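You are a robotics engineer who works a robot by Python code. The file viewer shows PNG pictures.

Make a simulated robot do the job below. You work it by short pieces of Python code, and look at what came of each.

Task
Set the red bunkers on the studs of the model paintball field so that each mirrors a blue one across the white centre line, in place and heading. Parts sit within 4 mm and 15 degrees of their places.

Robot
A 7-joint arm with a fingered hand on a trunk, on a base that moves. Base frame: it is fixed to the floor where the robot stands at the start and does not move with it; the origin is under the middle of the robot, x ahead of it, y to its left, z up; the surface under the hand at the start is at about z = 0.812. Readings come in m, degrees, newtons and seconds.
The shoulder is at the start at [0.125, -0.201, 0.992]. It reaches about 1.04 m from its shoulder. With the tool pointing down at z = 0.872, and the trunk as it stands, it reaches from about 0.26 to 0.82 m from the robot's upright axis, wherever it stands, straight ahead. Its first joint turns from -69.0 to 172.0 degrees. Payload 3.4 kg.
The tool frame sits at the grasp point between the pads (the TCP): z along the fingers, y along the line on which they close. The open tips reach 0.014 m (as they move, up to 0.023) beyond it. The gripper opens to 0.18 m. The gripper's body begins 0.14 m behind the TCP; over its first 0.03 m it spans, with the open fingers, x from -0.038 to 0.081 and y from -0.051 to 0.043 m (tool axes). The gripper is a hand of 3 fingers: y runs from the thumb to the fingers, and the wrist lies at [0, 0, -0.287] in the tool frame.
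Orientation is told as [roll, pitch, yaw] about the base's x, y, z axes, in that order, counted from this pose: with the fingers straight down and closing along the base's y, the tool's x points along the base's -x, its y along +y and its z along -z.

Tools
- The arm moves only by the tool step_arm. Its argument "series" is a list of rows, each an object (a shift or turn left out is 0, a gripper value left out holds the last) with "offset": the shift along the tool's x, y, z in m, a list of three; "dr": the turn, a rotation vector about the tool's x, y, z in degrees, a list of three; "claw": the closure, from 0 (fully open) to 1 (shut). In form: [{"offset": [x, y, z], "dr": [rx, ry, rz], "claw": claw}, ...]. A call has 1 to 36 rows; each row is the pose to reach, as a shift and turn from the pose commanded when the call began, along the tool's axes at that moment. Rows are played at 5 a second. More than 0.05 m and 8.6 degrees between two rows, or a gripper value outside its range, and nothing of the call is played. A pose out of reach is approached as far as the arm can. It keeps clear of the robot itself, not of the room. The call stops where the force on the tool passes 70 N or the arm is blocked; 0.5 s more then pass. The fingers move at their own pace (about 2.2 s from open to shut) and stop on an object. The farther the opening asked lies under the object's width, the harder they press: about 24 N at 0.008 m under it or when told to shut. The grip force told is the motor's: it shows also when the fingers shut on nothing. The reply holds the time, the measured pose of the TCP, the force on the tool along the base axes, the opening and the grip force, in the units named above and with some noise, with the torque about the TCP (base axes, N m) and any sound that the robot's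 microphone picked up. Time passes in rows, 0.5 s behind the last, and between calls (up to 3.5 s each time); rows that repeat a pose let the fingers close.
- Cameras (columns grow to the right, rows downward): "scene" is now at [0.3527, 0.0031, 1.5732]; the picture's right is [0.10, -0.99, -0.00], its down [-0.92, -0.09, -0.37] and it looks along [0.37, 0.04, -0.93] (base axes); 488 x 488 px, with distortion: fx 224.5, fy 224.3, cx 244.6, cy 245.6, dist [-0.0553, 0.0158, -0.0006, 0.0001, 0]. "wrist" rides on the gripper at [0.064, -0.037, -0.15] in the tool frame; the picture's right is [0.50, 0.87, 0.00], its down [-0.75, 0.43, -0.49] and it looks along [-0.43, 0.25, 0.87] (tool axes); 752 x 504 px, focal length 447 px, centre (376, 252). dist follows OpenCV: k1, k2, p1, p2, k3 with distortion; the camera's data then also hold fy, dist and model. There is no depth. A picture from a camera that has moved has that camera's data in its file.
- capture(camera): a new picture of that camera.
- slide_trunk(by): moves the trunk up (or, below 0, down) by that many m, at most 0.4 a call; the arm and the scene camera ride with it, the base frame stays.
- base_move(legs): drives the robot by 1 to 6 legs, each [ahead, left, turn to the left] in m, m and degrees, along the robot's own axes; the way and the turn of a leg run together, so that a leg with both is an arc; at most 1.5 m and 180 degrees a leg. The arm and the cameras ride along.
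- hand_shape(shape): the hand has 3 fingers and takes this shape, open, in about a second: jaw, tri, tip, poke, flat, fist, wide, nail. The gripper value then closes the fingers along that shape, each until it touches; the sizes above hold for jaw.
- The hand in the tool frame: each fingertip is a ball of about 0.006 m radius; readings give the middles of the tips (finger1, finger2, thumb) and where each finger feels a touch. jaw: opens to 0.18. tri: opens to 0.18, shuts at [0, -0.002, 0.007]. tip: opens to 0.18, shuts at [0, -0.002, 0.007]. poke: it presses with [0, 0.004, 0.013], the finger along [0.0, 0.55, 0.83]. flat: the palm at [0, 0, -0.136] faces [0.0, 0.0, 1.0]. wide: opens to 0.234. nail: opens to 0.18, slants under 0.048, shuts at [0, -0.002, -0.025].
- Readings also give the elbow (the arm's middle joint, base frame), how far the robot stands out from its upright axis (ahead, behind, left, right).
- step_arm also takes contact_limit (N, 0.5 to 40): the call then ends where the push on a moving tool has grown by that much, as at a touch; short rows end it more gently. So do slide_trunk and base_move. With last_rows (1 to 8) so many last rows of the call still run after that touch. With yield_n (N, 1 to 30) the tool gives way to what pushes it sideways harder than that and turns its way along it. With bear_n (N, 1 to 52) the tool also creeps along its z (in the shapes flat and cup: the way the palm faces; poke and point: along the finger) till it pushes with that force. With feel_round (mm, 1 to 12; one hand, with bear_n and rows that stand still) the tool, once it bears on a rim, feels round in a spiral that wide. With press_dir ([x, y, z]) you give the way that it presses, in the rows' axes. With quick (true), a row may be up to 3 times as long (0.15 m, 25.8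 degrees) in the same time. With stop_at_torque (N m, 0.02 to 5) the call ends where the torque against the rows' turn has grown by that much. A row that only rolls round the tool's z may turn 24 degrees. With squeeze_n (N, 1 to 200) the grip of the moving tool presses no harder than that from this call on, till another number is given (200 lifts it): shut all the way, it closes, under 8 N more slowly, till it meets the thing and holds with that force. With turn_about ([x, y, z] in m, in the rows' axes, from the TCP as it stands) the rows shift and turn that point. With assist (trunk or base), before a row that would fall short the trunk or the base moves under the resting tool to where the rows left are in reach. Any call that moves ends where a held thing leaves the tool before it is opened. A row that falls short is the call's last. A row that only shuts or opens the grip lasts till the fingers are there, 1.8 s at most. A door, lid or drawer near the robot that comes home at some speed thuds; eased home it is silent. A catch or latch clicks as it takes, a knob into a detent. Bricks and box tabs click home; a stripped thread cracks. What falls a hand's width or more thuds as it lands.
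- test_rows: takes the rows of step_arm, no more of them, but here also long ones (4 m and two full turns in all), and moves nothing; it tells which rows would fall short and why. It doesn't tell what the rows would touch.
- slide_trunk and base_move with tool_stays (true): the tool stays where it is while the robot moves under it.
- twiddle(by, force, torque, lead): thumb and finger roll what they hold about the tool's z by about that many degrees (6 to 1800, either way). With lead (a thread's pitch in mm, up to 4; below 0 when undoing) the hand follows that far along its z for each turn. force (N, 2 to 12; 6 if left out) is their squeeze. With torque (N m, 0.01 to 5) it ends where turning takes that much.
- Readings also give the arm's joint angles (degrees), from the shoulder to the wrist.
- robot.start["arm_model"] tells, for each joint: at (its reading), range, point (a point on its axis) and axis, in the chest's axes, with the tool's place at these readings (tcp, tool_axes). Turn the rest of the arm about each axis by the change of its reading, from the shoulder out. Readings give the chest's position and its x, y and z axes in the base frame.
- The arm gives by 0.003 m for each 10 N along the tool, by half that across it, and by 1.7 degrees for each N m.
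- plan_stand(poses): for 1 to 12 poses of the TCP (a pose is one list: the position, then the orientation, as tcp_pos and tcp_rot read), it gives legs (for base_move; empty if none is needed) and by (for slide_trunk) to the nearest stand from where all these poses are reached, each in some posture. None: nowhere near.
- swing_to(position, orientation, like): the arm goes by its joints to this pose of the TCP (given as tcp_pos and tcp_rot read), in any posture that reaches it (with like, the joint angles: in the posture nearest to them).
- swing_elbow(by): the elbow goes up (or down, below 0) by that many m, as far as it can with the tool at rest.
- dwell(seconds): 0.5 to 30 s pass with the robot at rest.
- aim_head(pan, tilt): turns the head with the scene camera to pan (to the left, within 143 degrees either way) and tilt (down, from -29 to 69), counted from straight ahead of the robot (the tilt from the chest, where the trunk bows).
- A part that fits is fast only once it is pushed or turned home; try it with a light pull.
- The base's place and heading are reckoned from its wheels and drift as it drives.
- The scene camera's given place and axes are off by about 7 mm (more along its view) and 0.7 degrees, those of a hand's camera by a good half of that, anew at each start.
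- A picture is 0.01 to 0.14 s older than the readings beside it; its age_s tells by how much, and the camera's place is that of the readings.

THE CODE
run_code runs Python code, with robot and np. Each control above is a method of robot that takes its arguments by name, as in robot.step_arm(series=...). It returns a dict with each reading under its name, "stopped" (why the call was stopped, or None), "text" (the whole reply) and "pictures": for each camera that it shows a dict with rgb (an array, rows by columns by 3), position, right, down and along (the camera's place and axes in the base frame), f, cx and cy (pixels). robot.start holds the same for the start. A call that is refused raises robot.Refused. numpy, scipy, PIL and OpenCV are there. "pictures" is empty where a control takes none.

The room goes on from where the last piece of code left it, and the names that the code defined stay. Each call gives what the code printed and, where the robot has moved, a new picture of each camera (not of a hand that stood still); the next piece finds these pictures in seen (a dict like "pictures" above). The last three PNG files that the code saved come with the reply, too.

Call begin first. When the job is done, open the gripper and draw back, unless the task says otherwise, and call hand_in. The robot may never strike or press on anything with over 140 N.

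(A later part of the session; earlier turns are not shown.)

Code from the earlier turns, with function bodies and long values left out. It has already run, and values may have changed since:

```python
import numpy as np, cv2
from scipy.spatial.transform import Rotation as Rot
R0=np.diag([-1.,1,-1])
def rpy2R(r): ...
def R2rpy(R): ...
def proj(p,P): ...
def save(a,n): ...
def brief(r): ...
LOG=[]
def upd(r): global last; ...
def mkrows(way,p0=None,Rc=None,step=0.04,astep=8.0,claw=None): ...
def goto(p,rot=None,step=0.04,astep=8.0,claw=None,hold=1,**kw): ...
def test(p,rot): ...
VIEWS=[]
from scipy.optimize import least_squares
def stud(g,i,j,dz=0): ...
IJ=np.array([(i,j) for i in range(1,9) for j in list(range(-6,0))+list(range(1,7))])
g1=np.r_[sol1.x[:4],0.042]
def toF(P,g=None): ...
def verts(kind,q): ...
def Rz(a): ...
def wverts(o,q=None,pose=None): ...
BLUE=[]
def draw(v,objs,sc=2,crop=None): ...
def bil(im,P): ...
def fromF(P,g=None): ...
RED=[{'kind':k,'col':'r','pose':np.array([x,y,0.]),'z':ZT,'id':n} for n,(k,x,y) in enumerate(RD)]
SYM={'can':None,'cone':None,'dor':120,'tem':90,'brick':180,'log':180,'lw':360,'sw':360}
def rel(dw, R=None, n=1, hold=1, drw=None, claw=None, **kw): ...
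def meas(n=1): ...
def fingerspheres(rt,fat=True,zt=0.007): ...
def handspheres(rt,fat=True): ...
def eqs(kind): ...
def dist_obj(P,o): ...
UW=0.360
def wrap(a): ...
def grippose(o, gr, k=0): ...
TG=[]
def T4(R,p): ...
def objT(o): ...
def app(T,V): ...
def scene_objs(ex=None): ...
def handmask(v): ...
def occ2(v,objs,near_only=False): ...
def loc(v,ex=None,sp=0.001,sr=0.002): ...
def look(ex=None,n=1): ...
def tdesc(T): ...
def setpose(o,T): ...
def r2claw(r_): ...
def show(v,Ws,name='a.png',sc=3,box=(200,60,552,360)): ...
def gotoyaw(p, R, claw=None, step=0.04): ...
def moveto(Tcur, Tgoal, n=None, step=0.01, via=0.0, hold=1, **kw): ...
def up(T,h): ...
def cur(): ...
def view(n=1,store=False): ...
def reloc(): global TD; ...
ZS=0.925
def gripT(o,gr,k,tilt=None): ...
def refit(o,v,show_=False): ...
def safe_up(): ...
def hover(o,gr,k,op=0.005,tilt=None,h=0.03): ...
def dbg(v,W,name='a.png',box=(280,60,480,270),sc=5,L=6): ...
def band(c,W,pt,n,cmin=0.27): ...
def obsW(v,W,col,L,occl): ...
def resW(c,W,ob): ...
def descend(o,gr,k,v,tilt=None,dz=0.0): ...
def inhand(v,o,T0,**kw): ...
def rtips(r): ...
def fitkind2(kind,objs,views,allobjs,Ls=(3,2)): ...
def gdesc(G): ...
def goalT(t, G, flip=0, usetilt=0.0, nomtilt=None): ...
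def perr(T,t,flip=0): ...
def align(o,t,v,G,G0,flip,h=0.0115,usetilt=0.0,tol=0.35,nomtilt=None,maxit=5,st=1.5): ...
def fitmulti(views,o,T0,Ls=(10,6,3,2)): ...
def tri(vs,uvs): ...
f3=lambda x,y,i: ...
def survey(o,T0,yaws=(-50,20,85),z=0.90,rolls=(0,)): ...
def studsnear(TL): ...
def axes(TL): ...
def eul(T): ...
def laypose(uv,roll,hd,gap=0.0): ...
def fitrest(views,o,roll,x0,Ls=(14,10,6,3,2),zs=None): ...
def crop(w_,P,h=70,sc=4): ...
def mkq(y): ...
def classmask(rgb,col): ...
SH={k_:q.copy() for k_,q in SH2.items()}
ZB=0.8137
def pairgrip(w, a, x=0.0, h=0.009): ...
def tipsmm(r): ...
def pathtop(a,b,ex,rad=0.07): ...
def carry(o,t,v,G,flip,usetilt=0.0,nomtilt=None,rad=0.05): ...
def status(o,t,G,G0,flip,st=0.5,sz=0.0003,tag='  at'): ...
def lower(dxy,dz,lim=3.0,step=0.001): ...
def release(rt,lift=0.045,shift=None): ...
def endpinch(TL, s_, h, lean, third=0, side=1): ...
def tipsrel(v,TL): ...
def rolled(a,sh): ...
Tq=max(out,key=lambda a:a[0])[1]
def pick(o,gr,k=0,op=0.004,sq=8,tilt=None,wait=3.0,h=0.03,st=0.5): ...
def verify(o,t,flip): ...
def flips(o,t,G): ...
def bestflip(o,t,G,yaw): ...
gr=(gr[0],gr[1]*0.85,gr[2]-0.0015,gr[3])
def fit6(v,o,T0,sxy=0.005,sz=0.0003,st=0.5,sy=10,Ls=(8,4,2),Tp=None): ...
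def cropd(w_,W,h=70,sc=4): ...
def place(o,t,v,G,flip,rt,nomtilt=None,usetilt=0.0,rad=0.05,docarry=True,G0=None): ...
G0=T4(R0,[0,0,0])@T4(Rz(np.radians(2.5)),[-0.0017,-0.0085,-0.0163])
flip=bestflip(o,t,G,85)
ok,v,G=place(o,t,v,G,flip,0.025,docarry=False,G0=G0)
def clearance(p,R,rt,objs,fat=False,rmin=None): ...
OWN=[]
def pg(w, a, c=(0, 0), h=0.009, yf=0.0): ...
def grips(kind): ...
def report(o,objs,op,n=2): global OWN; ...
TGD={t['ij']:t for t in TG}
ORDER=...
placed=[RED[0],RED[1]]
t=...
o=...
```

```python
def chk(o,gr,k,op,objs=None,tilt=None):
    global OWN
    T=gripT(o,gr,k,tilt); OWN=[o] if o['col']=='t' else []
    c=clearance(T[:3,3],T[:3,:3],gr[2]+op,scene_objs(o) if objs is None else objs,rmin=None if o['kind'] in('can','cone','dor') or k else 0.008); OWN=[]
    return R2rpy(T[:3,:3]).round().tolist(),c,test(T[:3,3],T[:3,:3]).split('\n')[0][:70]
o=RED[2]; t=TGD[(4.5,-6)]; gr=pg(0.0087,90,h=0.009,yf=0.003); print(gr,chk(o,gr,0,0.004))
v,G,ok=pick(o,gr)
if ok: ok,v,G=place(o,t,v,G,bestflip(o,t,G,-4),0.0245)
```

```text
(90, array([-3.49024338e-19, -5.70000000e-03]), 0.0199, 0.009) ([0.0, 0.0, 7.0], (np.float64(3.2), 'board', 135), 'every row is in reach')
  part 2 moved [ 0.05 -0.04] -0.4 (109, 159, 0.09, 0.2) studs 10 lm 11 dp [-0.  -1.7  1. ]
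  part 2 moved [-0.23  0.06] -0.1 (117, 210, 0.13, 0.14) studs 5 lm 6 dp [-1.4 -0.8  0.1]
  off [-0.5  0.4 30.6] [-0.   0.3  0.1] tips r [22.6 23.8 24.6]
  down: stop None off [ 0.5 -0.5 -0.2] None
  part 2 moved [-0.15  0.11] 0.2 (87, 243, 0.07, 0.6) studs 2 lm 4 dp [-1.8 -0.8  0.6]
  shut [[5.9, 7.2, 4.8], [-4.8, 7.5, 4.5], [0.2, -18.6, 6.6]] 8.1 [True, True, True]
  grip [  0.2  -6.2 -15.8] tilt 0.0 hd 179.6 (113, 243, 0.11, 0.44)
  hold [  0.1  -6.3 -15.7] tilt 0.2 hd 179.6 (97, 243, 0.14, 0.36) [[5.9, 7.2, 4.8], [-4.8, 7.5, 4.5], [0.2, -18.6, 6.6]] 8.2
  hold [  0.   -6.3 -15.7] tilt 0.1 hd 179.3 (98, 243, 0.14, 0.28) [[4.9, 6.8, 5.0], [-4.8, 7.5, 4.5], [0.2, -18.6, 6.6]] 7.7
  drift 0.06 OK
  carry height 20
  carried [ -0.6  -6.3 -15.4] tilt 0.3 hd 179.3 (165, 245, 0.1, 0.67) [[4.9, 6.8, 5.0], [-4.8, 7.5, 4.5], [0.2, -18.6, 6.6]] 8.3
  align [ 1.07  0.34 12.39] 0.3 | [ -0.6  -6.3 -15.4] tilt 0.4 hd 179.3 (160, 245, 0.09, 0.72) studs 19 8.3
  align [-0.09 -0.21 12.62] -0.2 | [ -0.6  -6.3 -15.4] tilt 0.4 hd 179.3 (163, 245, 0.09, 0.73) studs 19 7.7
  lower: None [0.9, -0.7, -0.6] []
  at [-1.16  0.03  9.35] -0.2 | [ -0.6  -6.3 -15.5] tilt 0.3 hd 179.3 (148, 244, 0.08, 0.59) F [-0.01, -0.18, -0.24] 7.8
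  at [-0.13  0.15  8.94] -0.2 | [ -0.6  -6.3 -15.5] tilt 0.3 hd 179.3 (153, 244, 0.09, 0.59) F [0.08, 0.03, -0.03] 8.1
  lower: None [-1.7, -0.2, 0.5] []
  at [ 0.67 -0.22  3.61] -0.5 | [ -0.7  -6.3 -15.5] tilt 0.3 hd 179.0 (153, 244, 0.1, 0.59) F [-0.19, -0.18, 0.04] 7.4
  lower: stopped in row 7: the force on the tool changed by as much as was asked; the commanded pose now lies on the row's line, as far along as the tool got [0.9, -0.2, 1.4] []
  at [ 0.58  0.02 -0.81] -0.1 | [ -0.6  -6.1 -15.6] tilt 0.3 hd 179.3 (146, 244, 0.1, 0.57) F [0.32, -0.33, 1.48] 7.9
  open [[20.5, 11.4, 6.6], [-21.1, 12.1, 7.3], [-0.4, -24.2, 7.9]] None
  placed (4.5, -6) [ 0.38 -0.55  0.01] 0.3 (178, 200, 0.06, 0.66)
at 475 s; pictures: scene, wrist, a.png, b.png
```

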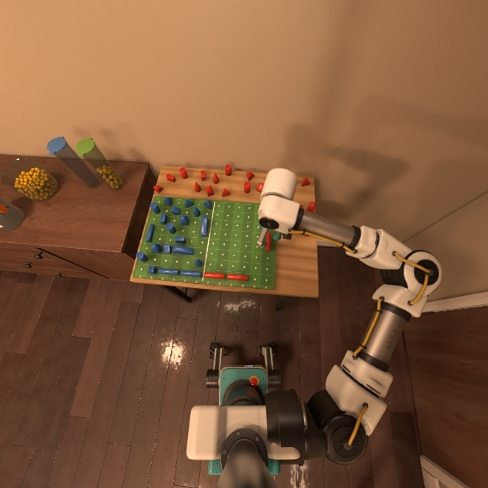

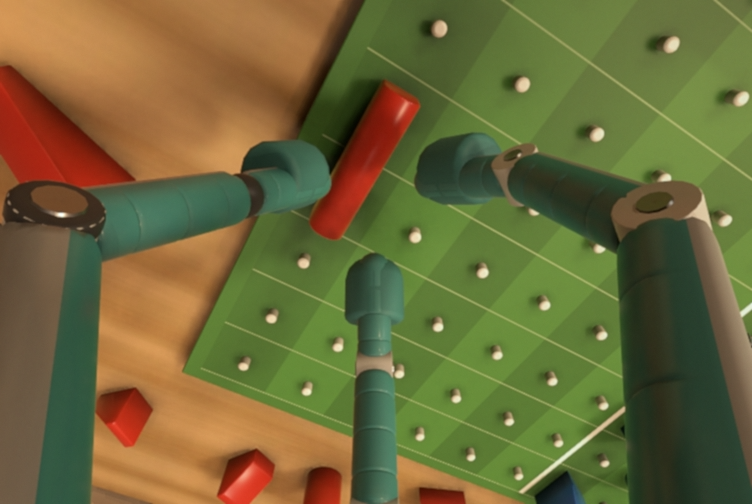

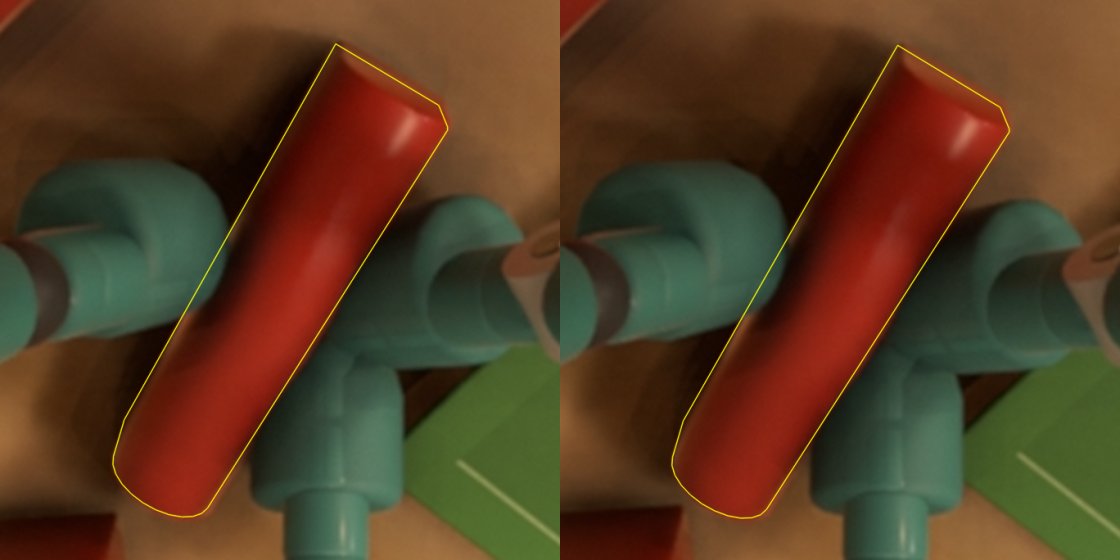

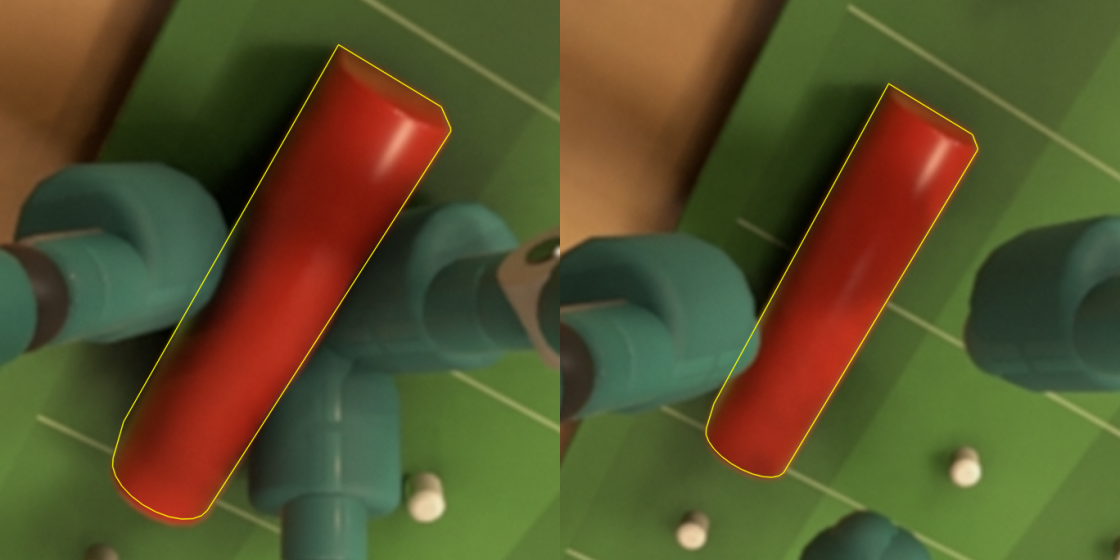

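```python
o=RED[7]; t=TGD[(1,-5)]; gr=pg(0.01145,90,(0.002,0),h=0.012,yf=0.0); print(gr,chk(o,gr,0,0.004),chk(t,gr,0,0.001))
v,G,ok=pick(o,gr)
```

```text
(90, array([ 0.002  , -0.01145]), 0.0284, 0.012) ([0.0, 0.0, -49.0], (np.float64(34.0), 'rsw8', 39), 'would fall short: row 3 (row 3: the arm is stretched; short by 0.013 m') ([0.0, 0.0, -95.0], (np.float64(7.6), 'rlog(1, -3.5)', 435), 'every row is in reach')
  part 7 moved [0.31 0.04] 0.9 (82, 87, 0.29, -0.2) studs 0 lm 5 dp [-0.6 -1.2  0.6]
  part 7 moved [-0.05 -0.1 ] -0.4 (81, 92, 0.22, -0.19) studs 0 lm 5 dp [-1.  -3.2 -0.7]
  off [-27.5   7.5  90.4] [0.1 0.4 5.2] tips r [32.2 32.1 31.9]
  down: stop None off [-27.5   6.9  90.1] None
  part 7 moved [-0.01  0.03] 0.2 (82, 92, 0.27, -0.15) studs 0 lm 5 dp [-0.2 -2.1  0.3]
Traceback (most recent call last):
  File "code71", line 3, in <module>
    v,G,ok=pick(o,gr)
           ~~~~^^^^^^
  File "code67", line 6, in pick
    if np.abs(v['T'][:3,3]-Tg[:3,3]).max()>0.001: r=moveto(v['T'],Tg,via=0.001)
                                                    ~~~~~~^^^^^^^^^^^^^^^^^^^^^
  File "code29", line 93, in moveto
    return upd(robot.step_arm(series=rows+[rows[-1]]*hold,**kw))
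               ~~~~~~~~~~~~~~^^^^^^^^^^^^^^^^^^^^^^^^^^^^^^^^^^
Refused: row 1 steps farther than a row can; nothing moved
at 482 s; pictures: scene, wrist
```

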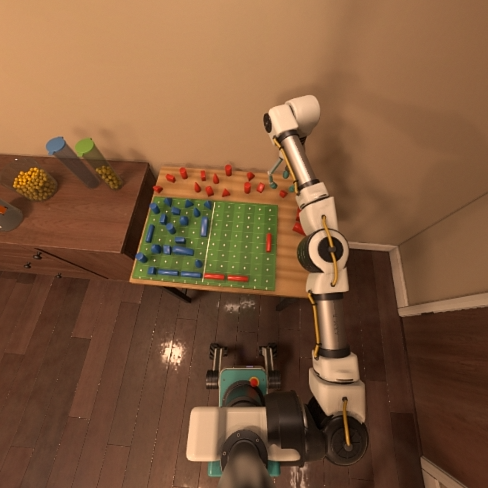

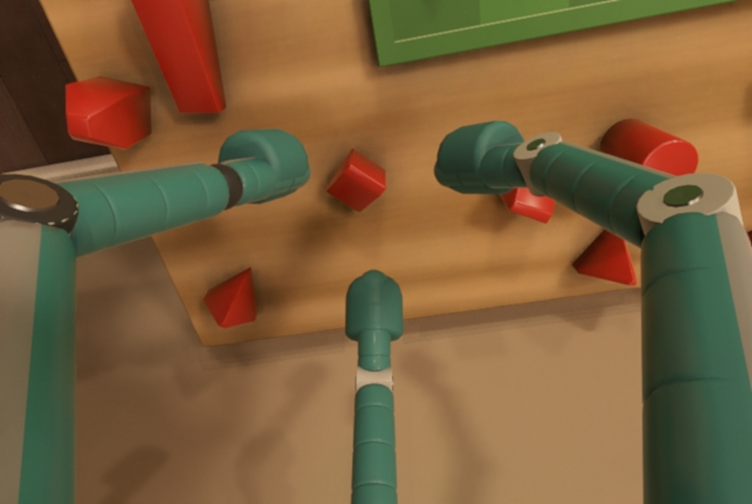

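```python
def reach(Ts):
    p0,Rc=cur(); way=[]; y0=R2rpy(Rc)[2]; y1=R2rpy(Ts[0][:3,:3])[2]
    if abs(y1-y0)>150: way.append(((p0+Ts[0][:3,3])/2,rpy2R([0,0,(y0+y1)/2])))
    way+=[(T[:3,3],T[:3,:3]) for T in Ts]
    return robot.test_rows(series=mkrows(way,step=0.06,astep=15))['text'].split('\n')[0]
def hover(o,gr,k,op=0.005,tilt=None,h=0.03):
    safe_up(); T=gripT(o,gr,k,tilt); Th=T.copy(); Th[2,3]=min(ZS,T[2,3]+0.085)
    tx=reach([Th,T]); assert tx.startswith('every'),tx
    r=gotoyaw(Th[:3,3],T[:3,:3],claw=r2claw(gr[2]+op)); assert not r['stopped'],r['text']
    v=look(o); assert np.linalg.norm(v['T'][:3,3]-Th[:3,3])<0.008,'not there'; refit(o,v)
    T=gripT(o,gr,k,tilt); r=moveto(v['T'],up(T,h),step=0.015); assert not r['stopped'],r['text']
    v=look(o); refit(o,v); T=gripT(o,gr,k,tilt); off=v['T'][:3,3]-T[:3,3]
    print('  off',(off*1000).round(1),'tips r',(np.hypot(v['tips'][:,0],v['tips'][:,1])*1000).round(1)); assert np.hypot(*off[:2])<0.004
    return v
def drive(dx,dy):
    r=upd(robot.base_move(legs=[[dx,dy,0]])); print('drive',r['stopped'],r['robot x, y, heading']); reloc()
r=goto([0.46,-0.02,0.95],[0,0,-30]); brief(r)
drive(0.07,0)
gr=pg(0.01145,90,(0.002,0),h=0.012,yf=0.0)
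Tp=gripT(o,gr,0); Tt=gripT(t,gr,0); print(reach([up(Tp,0.085),Tp,up(Tp,0.05),up(Tt,0.05),Tt]))
```

```text
t 484.4 pos [0.4542, -0.0227, 0.9484] rot [0.1, -0.8, -30.0] F [-0.7, 0.1, -0.2] gap 0.0522 ff 0.0 stop None
drive None [-0.0834, -0.0023, -0.3]
reloc 24 0.07 [-1.7  0.5  0.9  1.6 -0.3  2.1] TD [-0.3  0.1  0. ] 0.12
every row is in reach
at 486 s; pictures: scene, wrist
```

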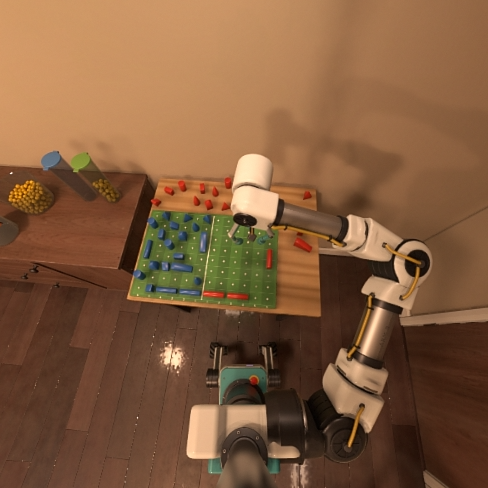

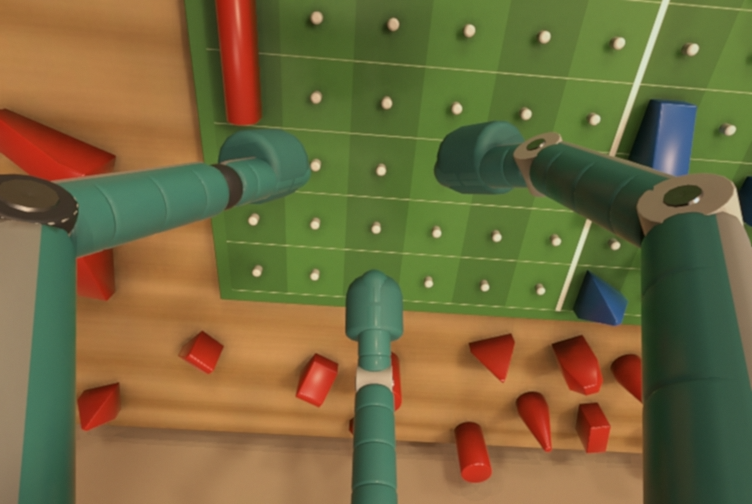

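```python
v,G,ok=pick(o,gr)
```

```text
part 7 moved [-0.06  0.17] -0.9 (87, 98, 0.1, 0.08) studs 0 lm 4 dp [ 0.9 -1.4 -1.3]
  part 7 moved [0.42 0.2 ] 1.0 (110, 122, 0.26, -0.06) studs 0 lm 2 dp [ 1.  -1.3 -0.8]
  off [-0.7 -0.4 30.3] tips r [32.2 32.1 31.9]
  down: stop None off [ 0.5 -0.3 -0.4] None
  part 7 moved [-0.2  -0.18] -0.1 (120, 142, 0.55, -0.06) studs 0 lm 2 dp [ 1.  -1.2 -1. ]
  shut [[11.5, 6.7, 5.5], [-12.4, 7.6, 6.6], [-0.2, -21.0, 5.9]] 6.1 [True, True, True]
  grip [  1.1 -11.8 -18.6] tilt 0.1 hd 160.1 (17, 146, 0.17, 0.14)
  hold [  1.9  -9.4 -18.6] tilt 0.1 hd 158.2 (29, 146, 0.16, 0.17) [[12.4, 7.4, 6.0], [-12.4, 7.6, 6.6], [-0.2, -21.0, 5.9]] 5.7
  hold [  2.9  -5.9 -18.5] tilt 0.4 hd 157.0 (70, 147, 0.46, 0.61) [[12.4, 7.4, 6.0], [-12.4, 7.6, 6.6], [-0.2, -21.0, 5.9]] 6.1
  drift 3.65 NOT STEADY
at 503 s; pictures: scene, wrist, a.png
```

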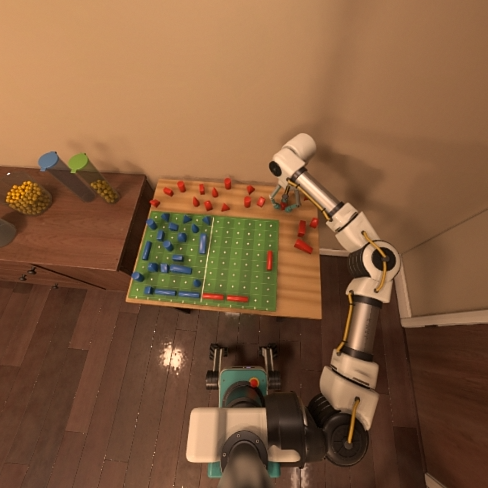

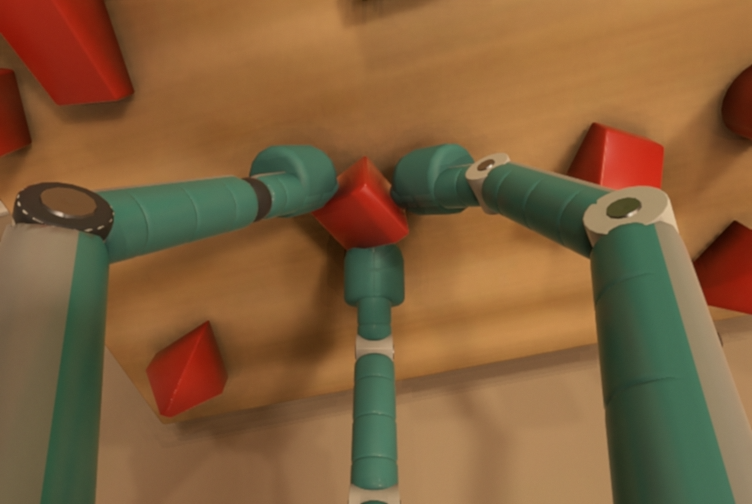

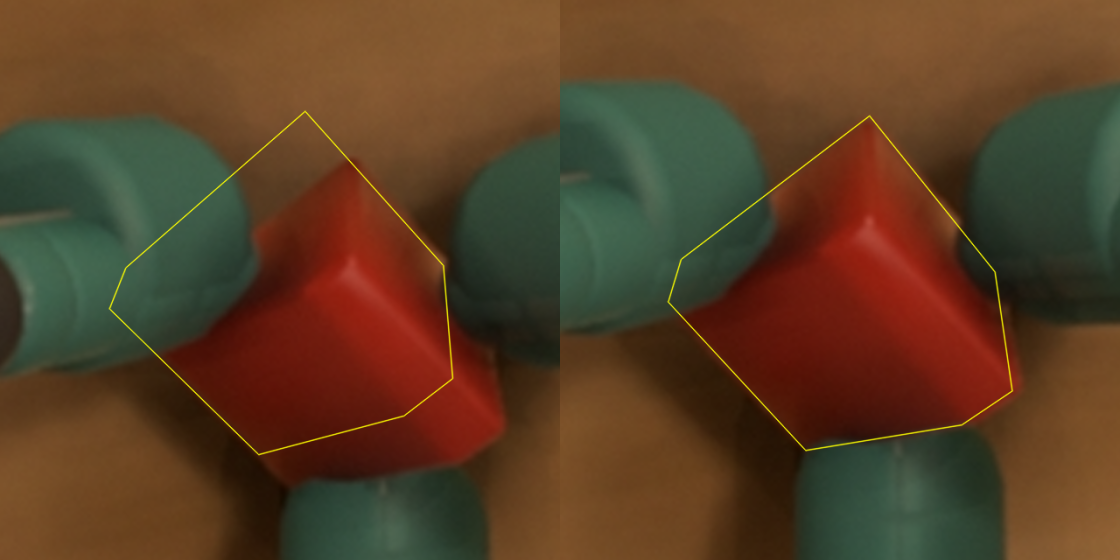

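```python
def watch(o,G,n=4,dt=3,st=0.5):
    G0=G.copy(); Gs=[]
    for i in range(n):
        upd(robot.dwell(seconds=dt)); v=look(o); T,G,e=inhand(v,o,v['T']@G,sz=0.0002,st=st,sxy=0.004,Tp=v['T']@G0,Ls=(8,6,4,2)); print('  hold',gdesc(G),e,tipsmm(v['r']),v['r']['finger_force']); Gs.append(G)
    save(cropd(v,app(T,verts(o['kind'],SH[o['kind']])),80,4),'a.png'); return v,G
v,G=watch(o,G,5); print(v['r'].get('touch'))
```

```text
hold [  2.8  -5.4 -18.5] tilt 0.8 hd 157.1 (76, 147, 0.38, 0.55) [[12.4, 7.4, 6.0], [-12.4, 7.6, 6.6], [-0.2, -21.0, 5.9]] 6.3
  hold [  2.8  -5.3 -18.5] tilt 0.9 hd 157.3 (77, 147, 0.47, 0.58) [[12.4, 7.4, 6.0], [-12.4, 7.6, 6.6], [-0.2, -21.0, 5.9]] 7.6
  hold [  2.8  -5.4 -18.5] tilt 0.9 hd 157.2 (79, 147, 0.42, 0.59) [[12.4, 7.4, 6.0], [-12.4, 7.6, 6.6], [-0.2, -21.0, 5.9]] 7.0
  hold [  2.8  -5.3 -18.5] tilt 0.9 hd 157.4 (76, 147, 0.51, 0.57) [[12.4, 7.4, 6.0], [-12.4, 7.6, 6.6], [-0.2, -21.0, 5.9]] 7.5
  hold [  2.8  -5.3 -18.5] tilt 0.9 hd 157.4 (79, 147, 0.45, 0.58) [[12.4, 7.4, 6.0], [-12.4, 7.6, 6.6], [-0.2, -21.0, 5.9]] 7.0
[[0.0085, 0.0065, 0.006], [-0.0115, 0.0055, 0.0063], [-0.0009, -0.0167, 0.0058]]
at 521 s; pictures: scene, wrist, a.png
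```

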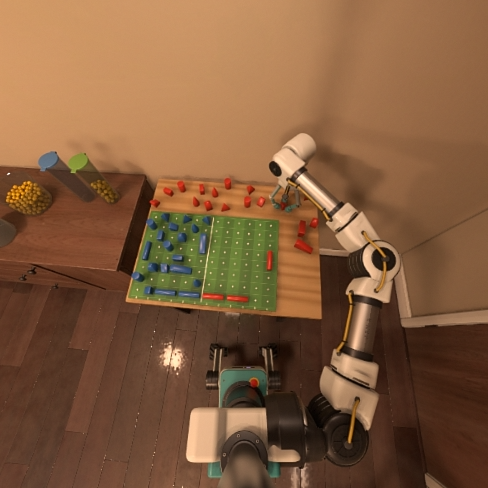

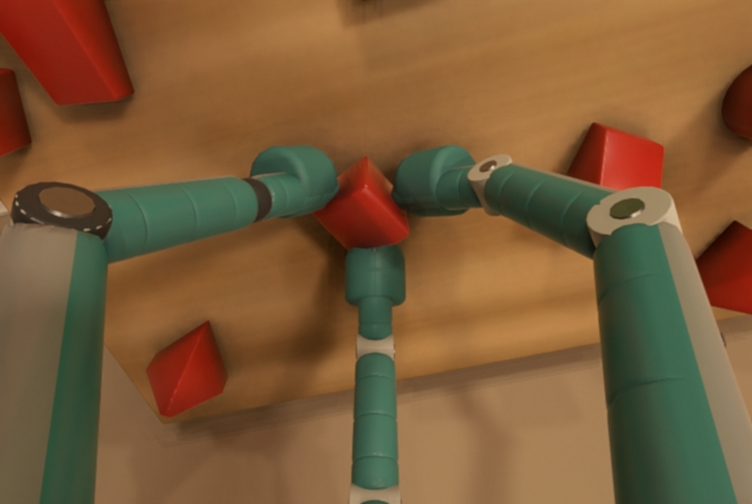

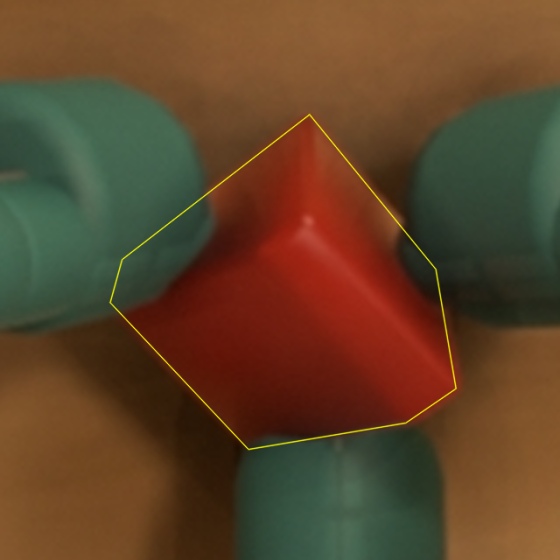

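```python
def chkG(o,t,G,flip,rt,nomtilt=None):
    global OWN
    Tg=goalT(t,G,flip,0,nomtilt); OWN=[t]; c=clearance(Tg[:3,3],Tg[:3,:3],rt,scene_objs(o)); OWN=[]
    return R2rpy(Tg[:3,:3]).round().tolist(),c,reach([up(Tg,0.06),Tg])[:80]
print(chkG(o,t,G,0,0.0255))
T,G2,e=inhand(v,o,v['T']@G,sz=0.0003,st=4,sxy=0.004); print(gdesc(G2),eul(T4(R0,[0,0,0])@G2),e)
G0=G.copy(); v,G=carry(o,t,v,G,0)
T,G2,e=inhand(v,o,v['T']@G,sz=0.0003,st=4,sxy=0.004); print(gdesc(G2),eul(T4(R0,[0,0,0])@G2),e)
Vs=verts('sw',SH['sw']); save(np.hstack([cropd(v,app(v['T']@g_,Vs),60,5) for g_ in (G,G2)]),'a.png')
```

```text
([0.0, 0.0, -72.0], (np.float64(-8.8), 'rlog(1, -3.5)', 441), 'every row is in reach')
[  3.2  -5.7 -18.4] tilt 3.1 hd 157.4 [  2.1   2.3 157.4] (79, 148, 0.21, 0.21)
  carry height 32
  carried [  2.8  -5.4 -18.4] tilt 1.2 hd 157.0 (96, 147, 0.17, 0.58) [[12.4, 7.4, 6.0], [-12.4, 7.6, 6.6], [-0.2, -21.0, 5.9]] 7.2
[  2.8  -5.8 -18.3] tilt 3.0 hd 155.8 [  2.3   2.  155.8] (100, 148, 0.3, 0.38)
at 527 s; pictures: scene, wrist, a.png
```

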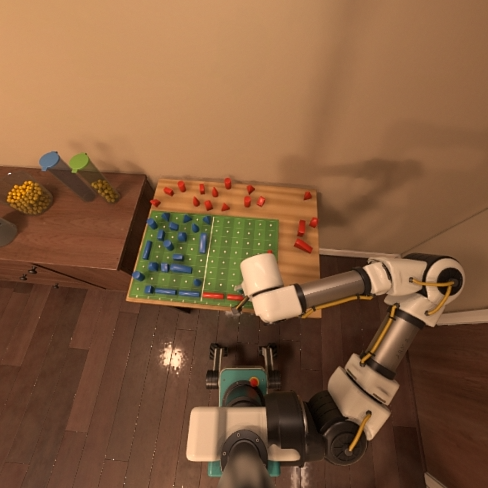

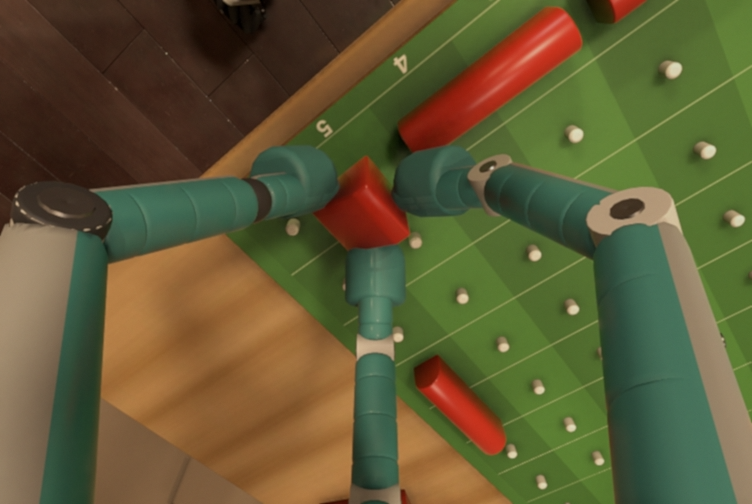

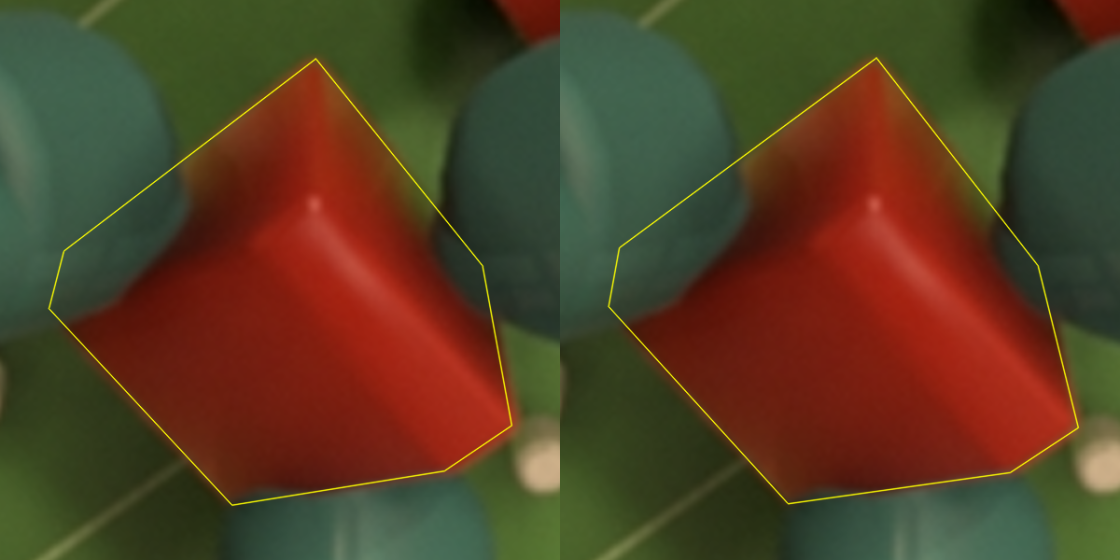

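```python
for ij in ((3,-4),(7,-4)): print(ij,chkG(o,TGD[ij],G,0,0.0255))
print(v['r']['joint angles'],[l for l in v['r']['text'].split('\n') if 'allow' in l],[l for l in LOG[-2]['text'].split('\n') if 'allow' in l])
```

```text
(3, -4) ([0.0, 0.0, -162.0], (np.float64(4.8), 'stud', 342), 'every row is in reach')
(7, -4) ([0.0, 0.0, 108.0], (np.float64(4.7), 'stud', 168), 'would fall short: row 14, 15 (row 14: joint 3, 7 at its end (1 is at the shoulde')
[129.6, 36.4, -83.7, 139.7, 116.0, -89.0, 86.4] [] ["joints allow a turn about the tool's z of: [100.0, -260.0]"]
at 527 s; pictures: scene, wrist
```

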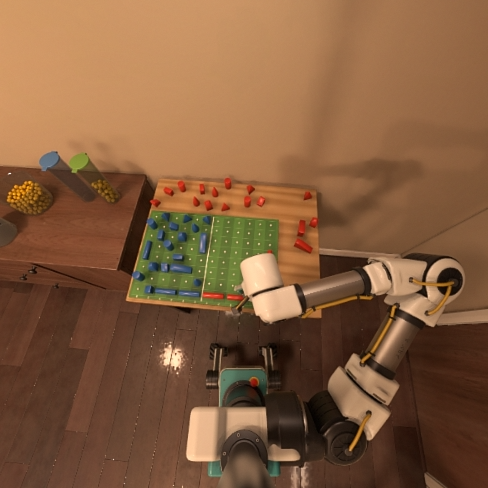

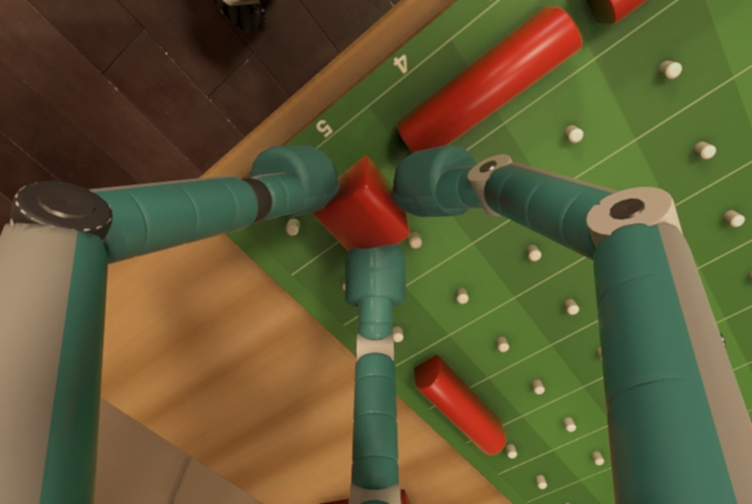

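```python
t=TGD[(3,-4)]
T,G2,e=inhand(v,o,v['T']@G,sz=0.0002,st=1.5,sxy=0.004); print(gdesc(G2),e)
ok,v,G=place(o,t,v,G2,0,0.0255,usetilt=0.8)
```

```text
[  2.8  -5.7 -18.4] tilt 2.5 hd 156.1 (100, 148, 0.27, 0.44)
  carry height 32
  carried [  3.2  -5.6 -18.3] tilt 2.5 hd 158.1 (78, 147, 0.15, 0.05) [[12.4, 7.4, 6.0], [-12.4, 7.6, 6.6], [-0.2, -21.0, 5.9]] 7.0
  align [-0.64  0.43 12.74] -1.1 | [  3.   -5.9 -18.3] tilt 2.7 hd 156.9 (81, 148, 0.14, 0.23) studs 16 7.5
  lower: None [0.2, -0.8, 0.5] []
  at [-0.72 -0.29  9.4 ] -0.9 | [  3.   -5.9 -18.3] tilt 2.7 hd 157.0 (82, 148, 0.15, 0.19) F [0.17, -0.14, -0.59] 7.3
  lower: None [-0.4, -0.9, -0.3] []
  at [-0.74  0.28  2.97] -0.5 | [  3.1  -6.4 -18.3] tilt 2.6 hd 157.4 (84, 147, 0.24, 0.0) F [0.37, -0.18, -0.04] 7.4
  lower: stopped in row 6: the force on the tool changed by as much as was asked; the commanded pose now lies on the row's line, as far along as the tool got [-0.5, -0.6, 1.9] []
  at [-0.3  -0.26 -0.12] -0.5 | [  3.3  -5.9 -18.3] tilt 2.7 hd 157.4 (83, 147, 0.19, 0.17) F [-0.29, -0.27, 1.12] 5.2
  open [[22.4, 13.2, 7.5], [-21.7, 12.3, 6.7], [0.1, -24.8, 7.1]] None
  placed (3, -4) [-0.47 -0.15  0.  ] -0.5 (97, 118, 0.07, 0.34)
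at 543 s; pictures: scene, wrist, b.png
```

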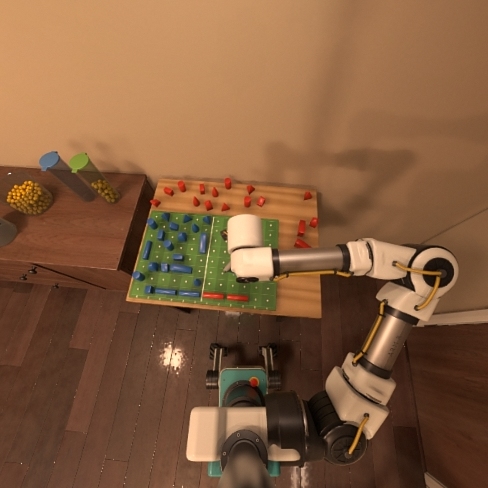

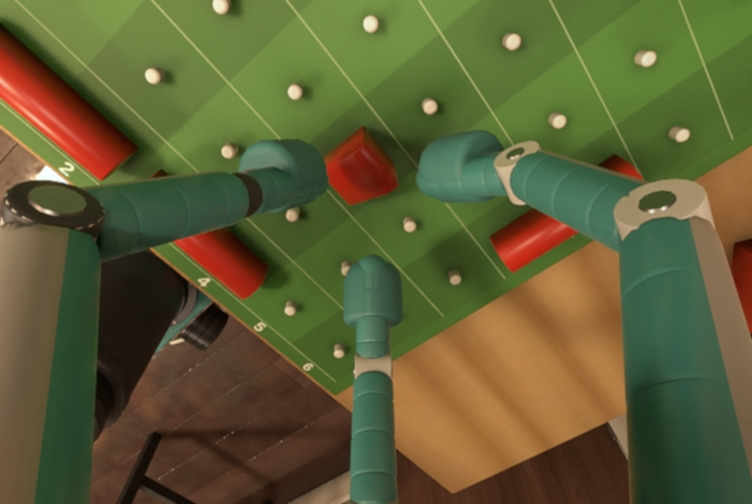

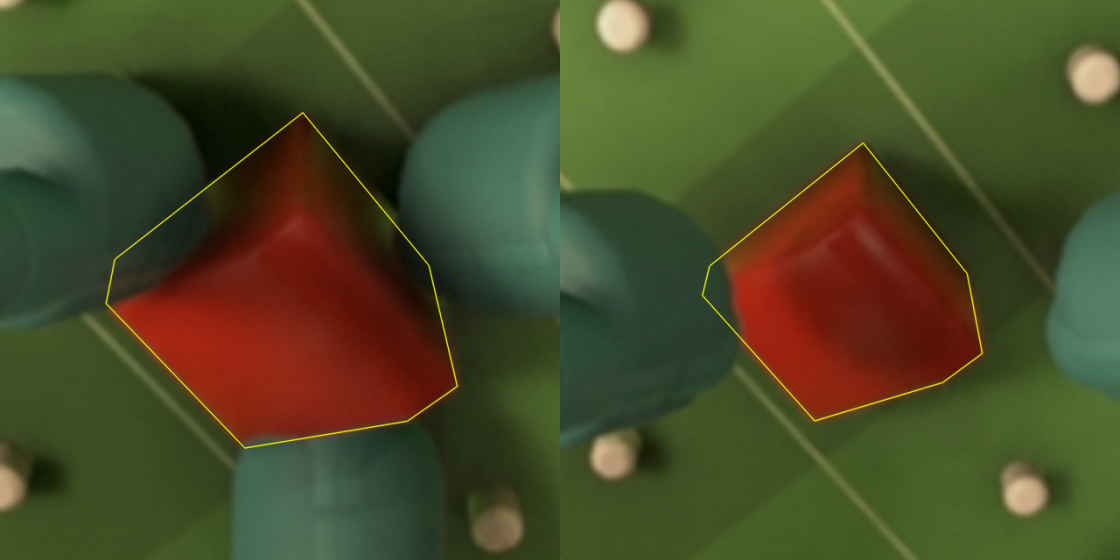

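```python
ims=[]
for z in (0.08,):
  for n_ in (3,13,14,16,1,15):
    w_=VIEWS[n_]; us=np.arange(0.30,0.42,0.0005); vs=np.arange(-0.95,-0.70,0.002) 
    U,Vv=np.meshgrid(us,vs,indexing='ij'); uv=proj(w_['cam'],fromF(np.stack([U,Vv,U*0+z],-1)))
    im=bil(w_['rgb'],uv).copy(); im[(uv[...,0]<0)|(uv[...,0]>751)|(uv[...,1]<0)|(uv[...,1]>503)]=0
    im=cv2.resize(im,None,fx=2,fy=3); 
    for u_ in np.arange(0.31,0.42,0.01): cv2.putText(im,'-%d'%round(u_*1000),(0,int((u_-0.30)/0.0005*3)+4),0,0.4,(255,255,0),1)
    ims.append(im); print(n_,toF(w_['cam']['position']).round(3))
save((255*(np.hstack(ims)/255)**0.7).astype(np.uint8),'a.png')
```

```text
3 [ 0.002 -0.255  1.136]
13 [-0.05  -0.416  1.119]
14 [-0.128 -0.313  1.12 ]
16 [ 0.098 -0.295  1.116]
1 [-0.128  0.077  1.135]
15 [ 0.096 -0.158  1.103]
at 543 s; pictures: a.png
```

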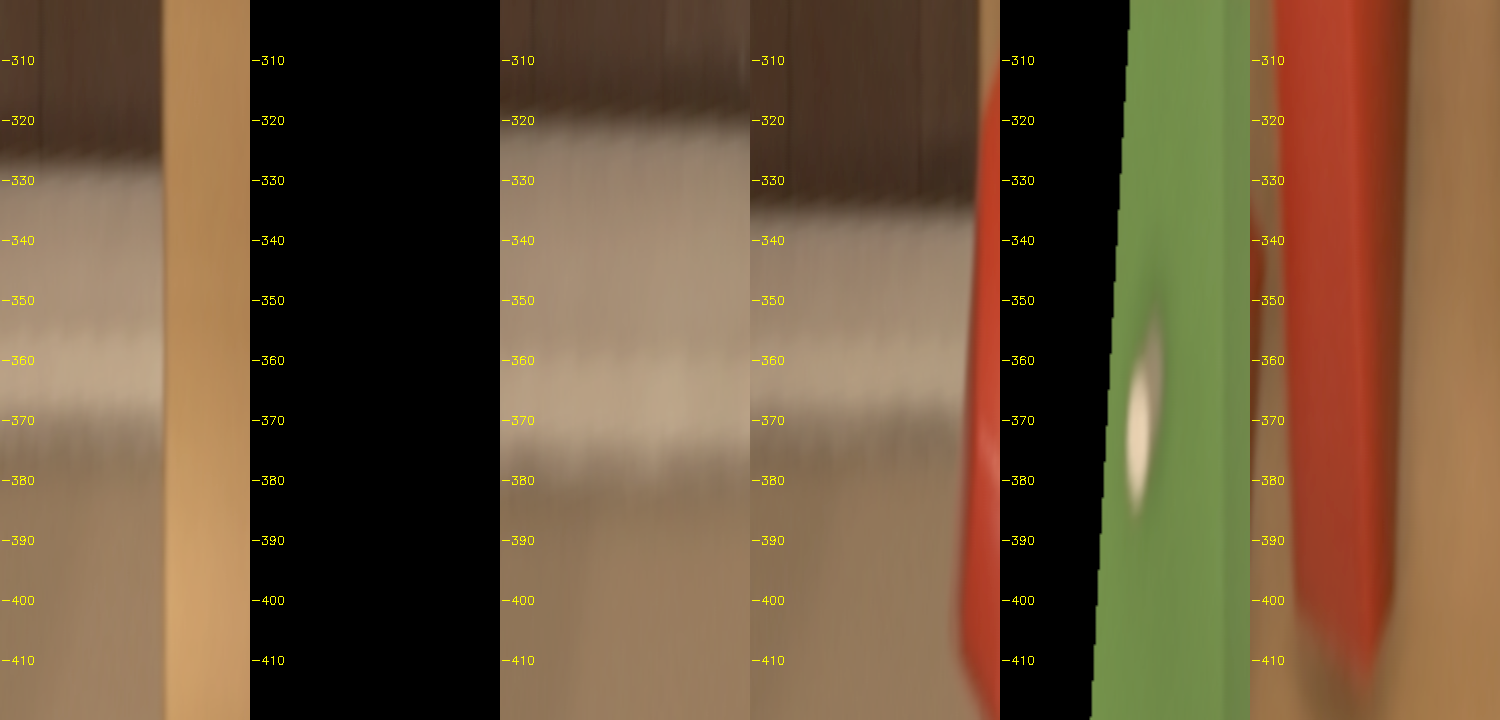

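```python
UW=0.362
def tg3(hl,hw,a,xs,h):
    # lone finger on the face at azimuth a (half-length hl), the two others on the side faces, xs beyond the middle
    e=np.array([np.cos(np.radians(a)),np.sin(np.radians(a))]); rs=(hw+0.0055)/np.cos(np.pi/6); c=rs/2-xs
    return (a,e*c,max(rs,hl+0.0055-c),h)
o=RED[8]; t=TGD[(1,-5)]; gr=tg3(0.0135,0.01145,180,0.004,0.009); print(gr)
r=rel([0,0,0.04],n=2); r=gotoyaw([0.55,-0.05,ZS],rpy2R([0,0,-40]))
for k in range(3): print(k,chk(o,gr,k,0.0045),chk(t,gr,k,0.004))
```

```text
(180, array([-5.78608706e-03,  7.08591300e-19]), np.float64(0.01957217412552831), 0.009)
0 ([0.0, 0.0, -125.0], (np.float64(22.3), 'rcan13', 46), 'every row is in reach') ([0.0, 0.0, -5.0], (np.float64(2.6), 'stud', 443), 'every row is in reach')
1 ([0.0, 0.0, -5.0], (np.float64(22.3), 'rcan13', 46), 'every row is in reach') ([0.0, 0.0, 115.0], (np.float64(2.6), 'stud', 413), 'every row is in reach')
2 ([0.0, 0.0, 115.0], (np.float64(22.3), 'rcan13', 16), 'every row is in reach') ([0.0, 0.0, -125.0], (np.float64(2.6), 'stud', 443), 'every row is in reach')
at 548 s; pictures: scene, wrist
```

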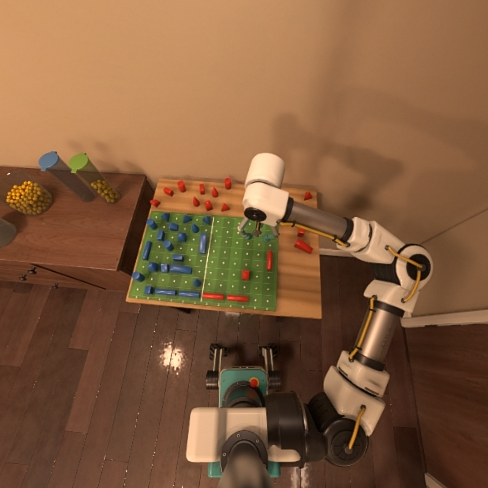

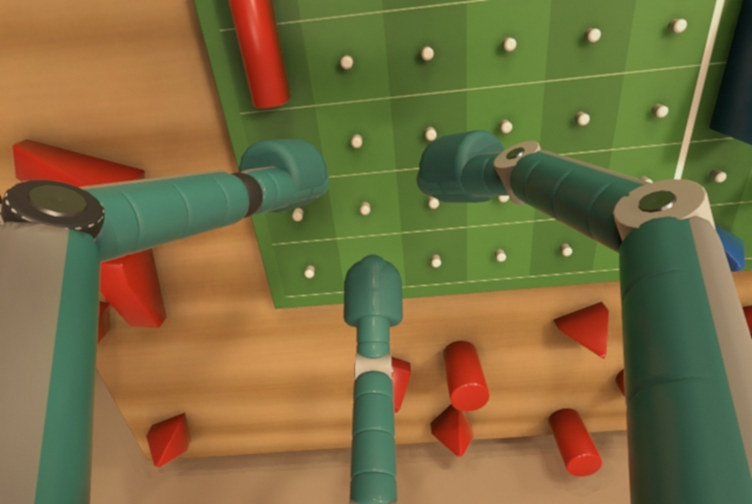

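```python
def robustfit(v,o,T0,st=0.5):
    out=[]; hs=[0] if SYM[o['kind']] is None else ([0] if o['kind'] in('log',) else [0,-12,12,-25,25])
    tipc=app(v['T'],v['tips']).mean(0); starts=[T0[:3,3],np.r_[tipc[:2],T0[2,3]]]
    for p_ in starts:
        for h_ in hs:
            Ts=T4(Rz(np.radians(h_))@T0[:3,:3],p_); T,e=fit6(v,o,Ts,sxy=0.006,sz=0.0002,st=st,sy=20,Ls=(14,10,6,3,2))
            if e is not None: out.append((e[0]*(1-min(0.9,e[2]*0.5)),T,e))
    return max(out,key=lambda a:a[0])[1:]
def pick(o,gr,k=0,op=0.004,sq=8,tilt=None,wait=3.0,h=0.03,st=0.5):
    v=hover(o,gr,k,op=op,tilt=tilt,h=h); v,r=descend(o,gr,k,v,tilt); assert not r['stopped'],r['text']
    refit(o,v); Tg=gripT(o,gr,k,tilt)
    if np.abs(v['T'][:3,3]-Tg[:3,3]).max()>0.0009: r=moveto(v['T'],Tg,via=0.001)
    r=upd(robot.step_arm(series=[{'claw':1.0}]*6,squeeze_n=sq)); r=upd(robot.dwell(seconds=1.5)); print('  shut',tipsmm(r),r['finger_force'],[a is not None for a in r.get('touch',[])])
    v=look(o); T,e=robustfit(v,o,objT(o),st); G0=np.linalg.inv(v['T'])@T; print('  grip',gdesc(G0),e); V=verts(o['kind'],SH[o['kind']]); im0=cropd(v,app(T,V),70,4)
    r=rel([0,0,0.004],n=2); o['held']=True; G=G0; Gs=[]
    for i in range(2):
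        upd(robot.dwell(seconds=wait if i else 1.0)); v=look(o); T,G,e=inhand(v,o,v['T']@G,sz=0.0002,st=1.0,sxy=0.002,Tp=v['T']@G0,Ls=(6,4,2)); Gs.append(G); print('  hold',gdesc(G),e,tipsmm(v['r']),v['r']['finger_force'])
    drift=np.linalg.norm(Gs[1][:3,3]-Gs[0][:3,3])
    save(np.hstack([im0,cropd(v,app(T,V),70,4)]),'a.png')
    ok=drift<0.0005 and v['r']['finger_force']>0.6*sq and e is not None and e[0]>30 and np.linalg.norm(G[:3,3]-G0[:3,3])<0.002
    print('  drift',round(drift*1000,2),'OK' if ok else 'NOT STEADY')
    return v,G,ok
gr=tg3(0.0135,0.01145,180,0.004,0.0086)
v,G,ok=pick(o,gr,0,op=0.0045)
print(chkG(o,t,G,0,0.0235))
```

```text
part 8 moved [0.21 0.04] -0.3 (90, 107, 0.09, 0.24) studs 5 lm 6 dp [-0.2 -2.1  0.2]
  part 8 moved [-0.12  0.1 ] 0.1 (94, 137, 0.06, 0.2) studs 2 lm 4 dp [ 0.4 -1.1  0.5]
  off [-0.5 -1.5 31. ] tips r [23.6 23.3 24.2]
  down: stop None off [-1.1  0.8 -0. ] None
  part 8 moved [-0.2  -0.16] -0.2 (115, 161, 0.14, 0.38) studs 2 lm 3 dp [ 1.9 -1.7  0.5]
  shut [[15.4, 7.9, 8.0], [-17.2, 8.9, 7.1], [0.4, -9.4, 4.7]] 7.7 [True, True, True]
  grip [  2.3  10.2 -15.4] tilt 0.5 hd 90.3 (104, 160, 0.26, 0.53)
  hold [  1.7   9.4 -15.4] tilt 1.1 hd 92.3 (109, 160, 0.2, 0.44) [[15.7, 7.0, 6.7], [-16.9, 8.8, 6.2], [-0.4, -9.7, 5.7]] 8.2
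  hold [  1.9   9.6 -15.4] tilt 1.4 hd 91.7 (106, 160, 0.19, 0.41) [[15.7, 7.0, 6.7], [-17.2, 10.6, 7.3], [-0.3, -9.7, 6.9]] 8.2
  drift 0.28 OK
([0.0, 0.0, -7.0], (np.float64(-0.4), 'stud', 444), 'every row is in reach')
at 568 s; pictures: scene, wrist, a.png
```

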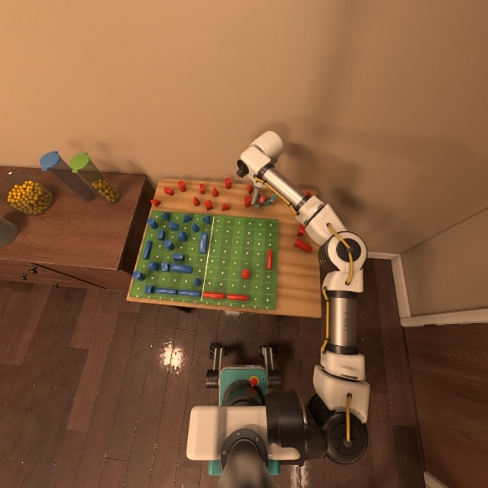

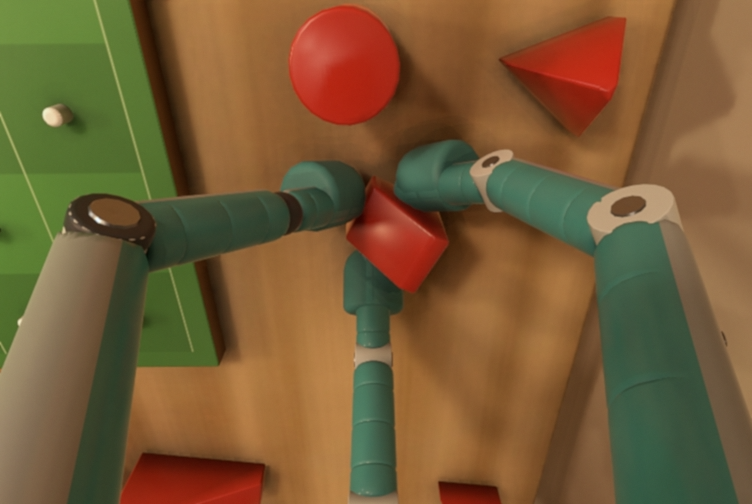

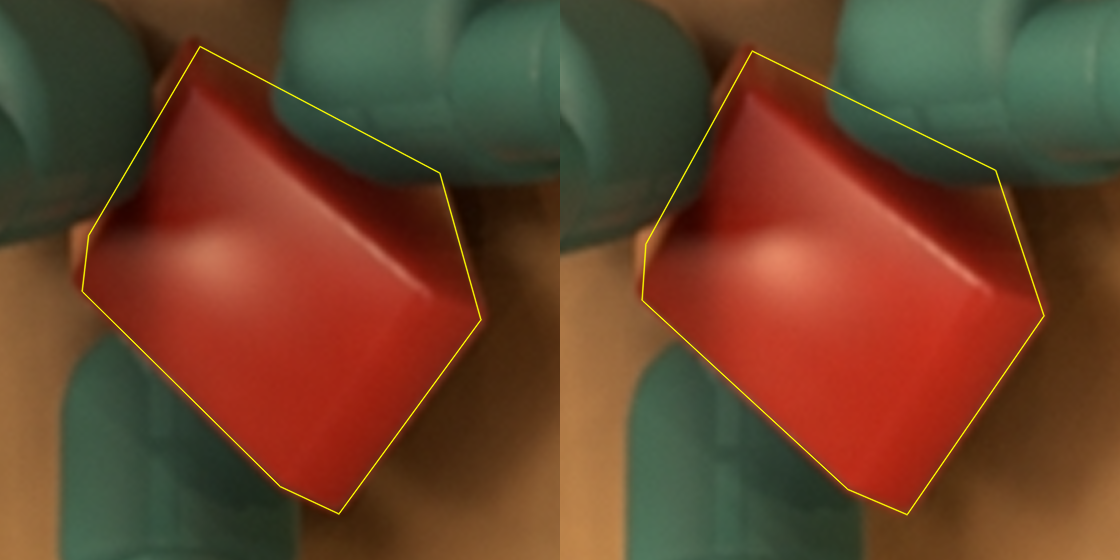

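```python
v,G=watch(o,G,2,st=1.0)
ims=[]
for st_,sz_ in ((1,0.0002),(6,0.0002),(6,0.002)):
    T,G2,e=inhand(v,o,v['T']@G,sz=sz_,st=st_,sxy=0.004,Ls=(6,4,3)); print(gdesc(G2),eul(T4(R0,[0,0,0])@G2),e); ims.append(cropd(v,app(T,Vs),66,5))
save(np.hstack(ims),'a.png')
```

```text
hold [  2.3   9.3 -15.4] tilt 1.8 hd 89.8 (103, 161, 0.18, 0.35) [[14.2, 8.2, 6.6], [-17.0, 9.1, 6.9], [-0.6, -10.1, 6.4]] 8.3
  hold [  1.8   9.2 -15.3] tilt 1.8 hd 91.4 (100, 160, 0.22, 0.53) [[15.6, 7.5, 6.7], [-16.8, 8.7, 6.8], [-0.6, -10.1, 6.4]] 8.0
[  2.    9.3 -15.3] tilt 2.0 hd 91.4 [-0.6  1.9 91.4] (112, 161, 0.25, 0.29)
[  1.6   9.  -15.3] tilt 2.1 hd 91.4 [ 0.1  2.1 91.4] (116, 159, 0.18, 0.58)
[ -0.1   8.1 -12.7] tilt 2.2 hd 92.3 [ 1.3  1.8 92.3] (112, 161, 0.17, 0.4)
at 575 s; pictures: scene, wrist, a.png
```

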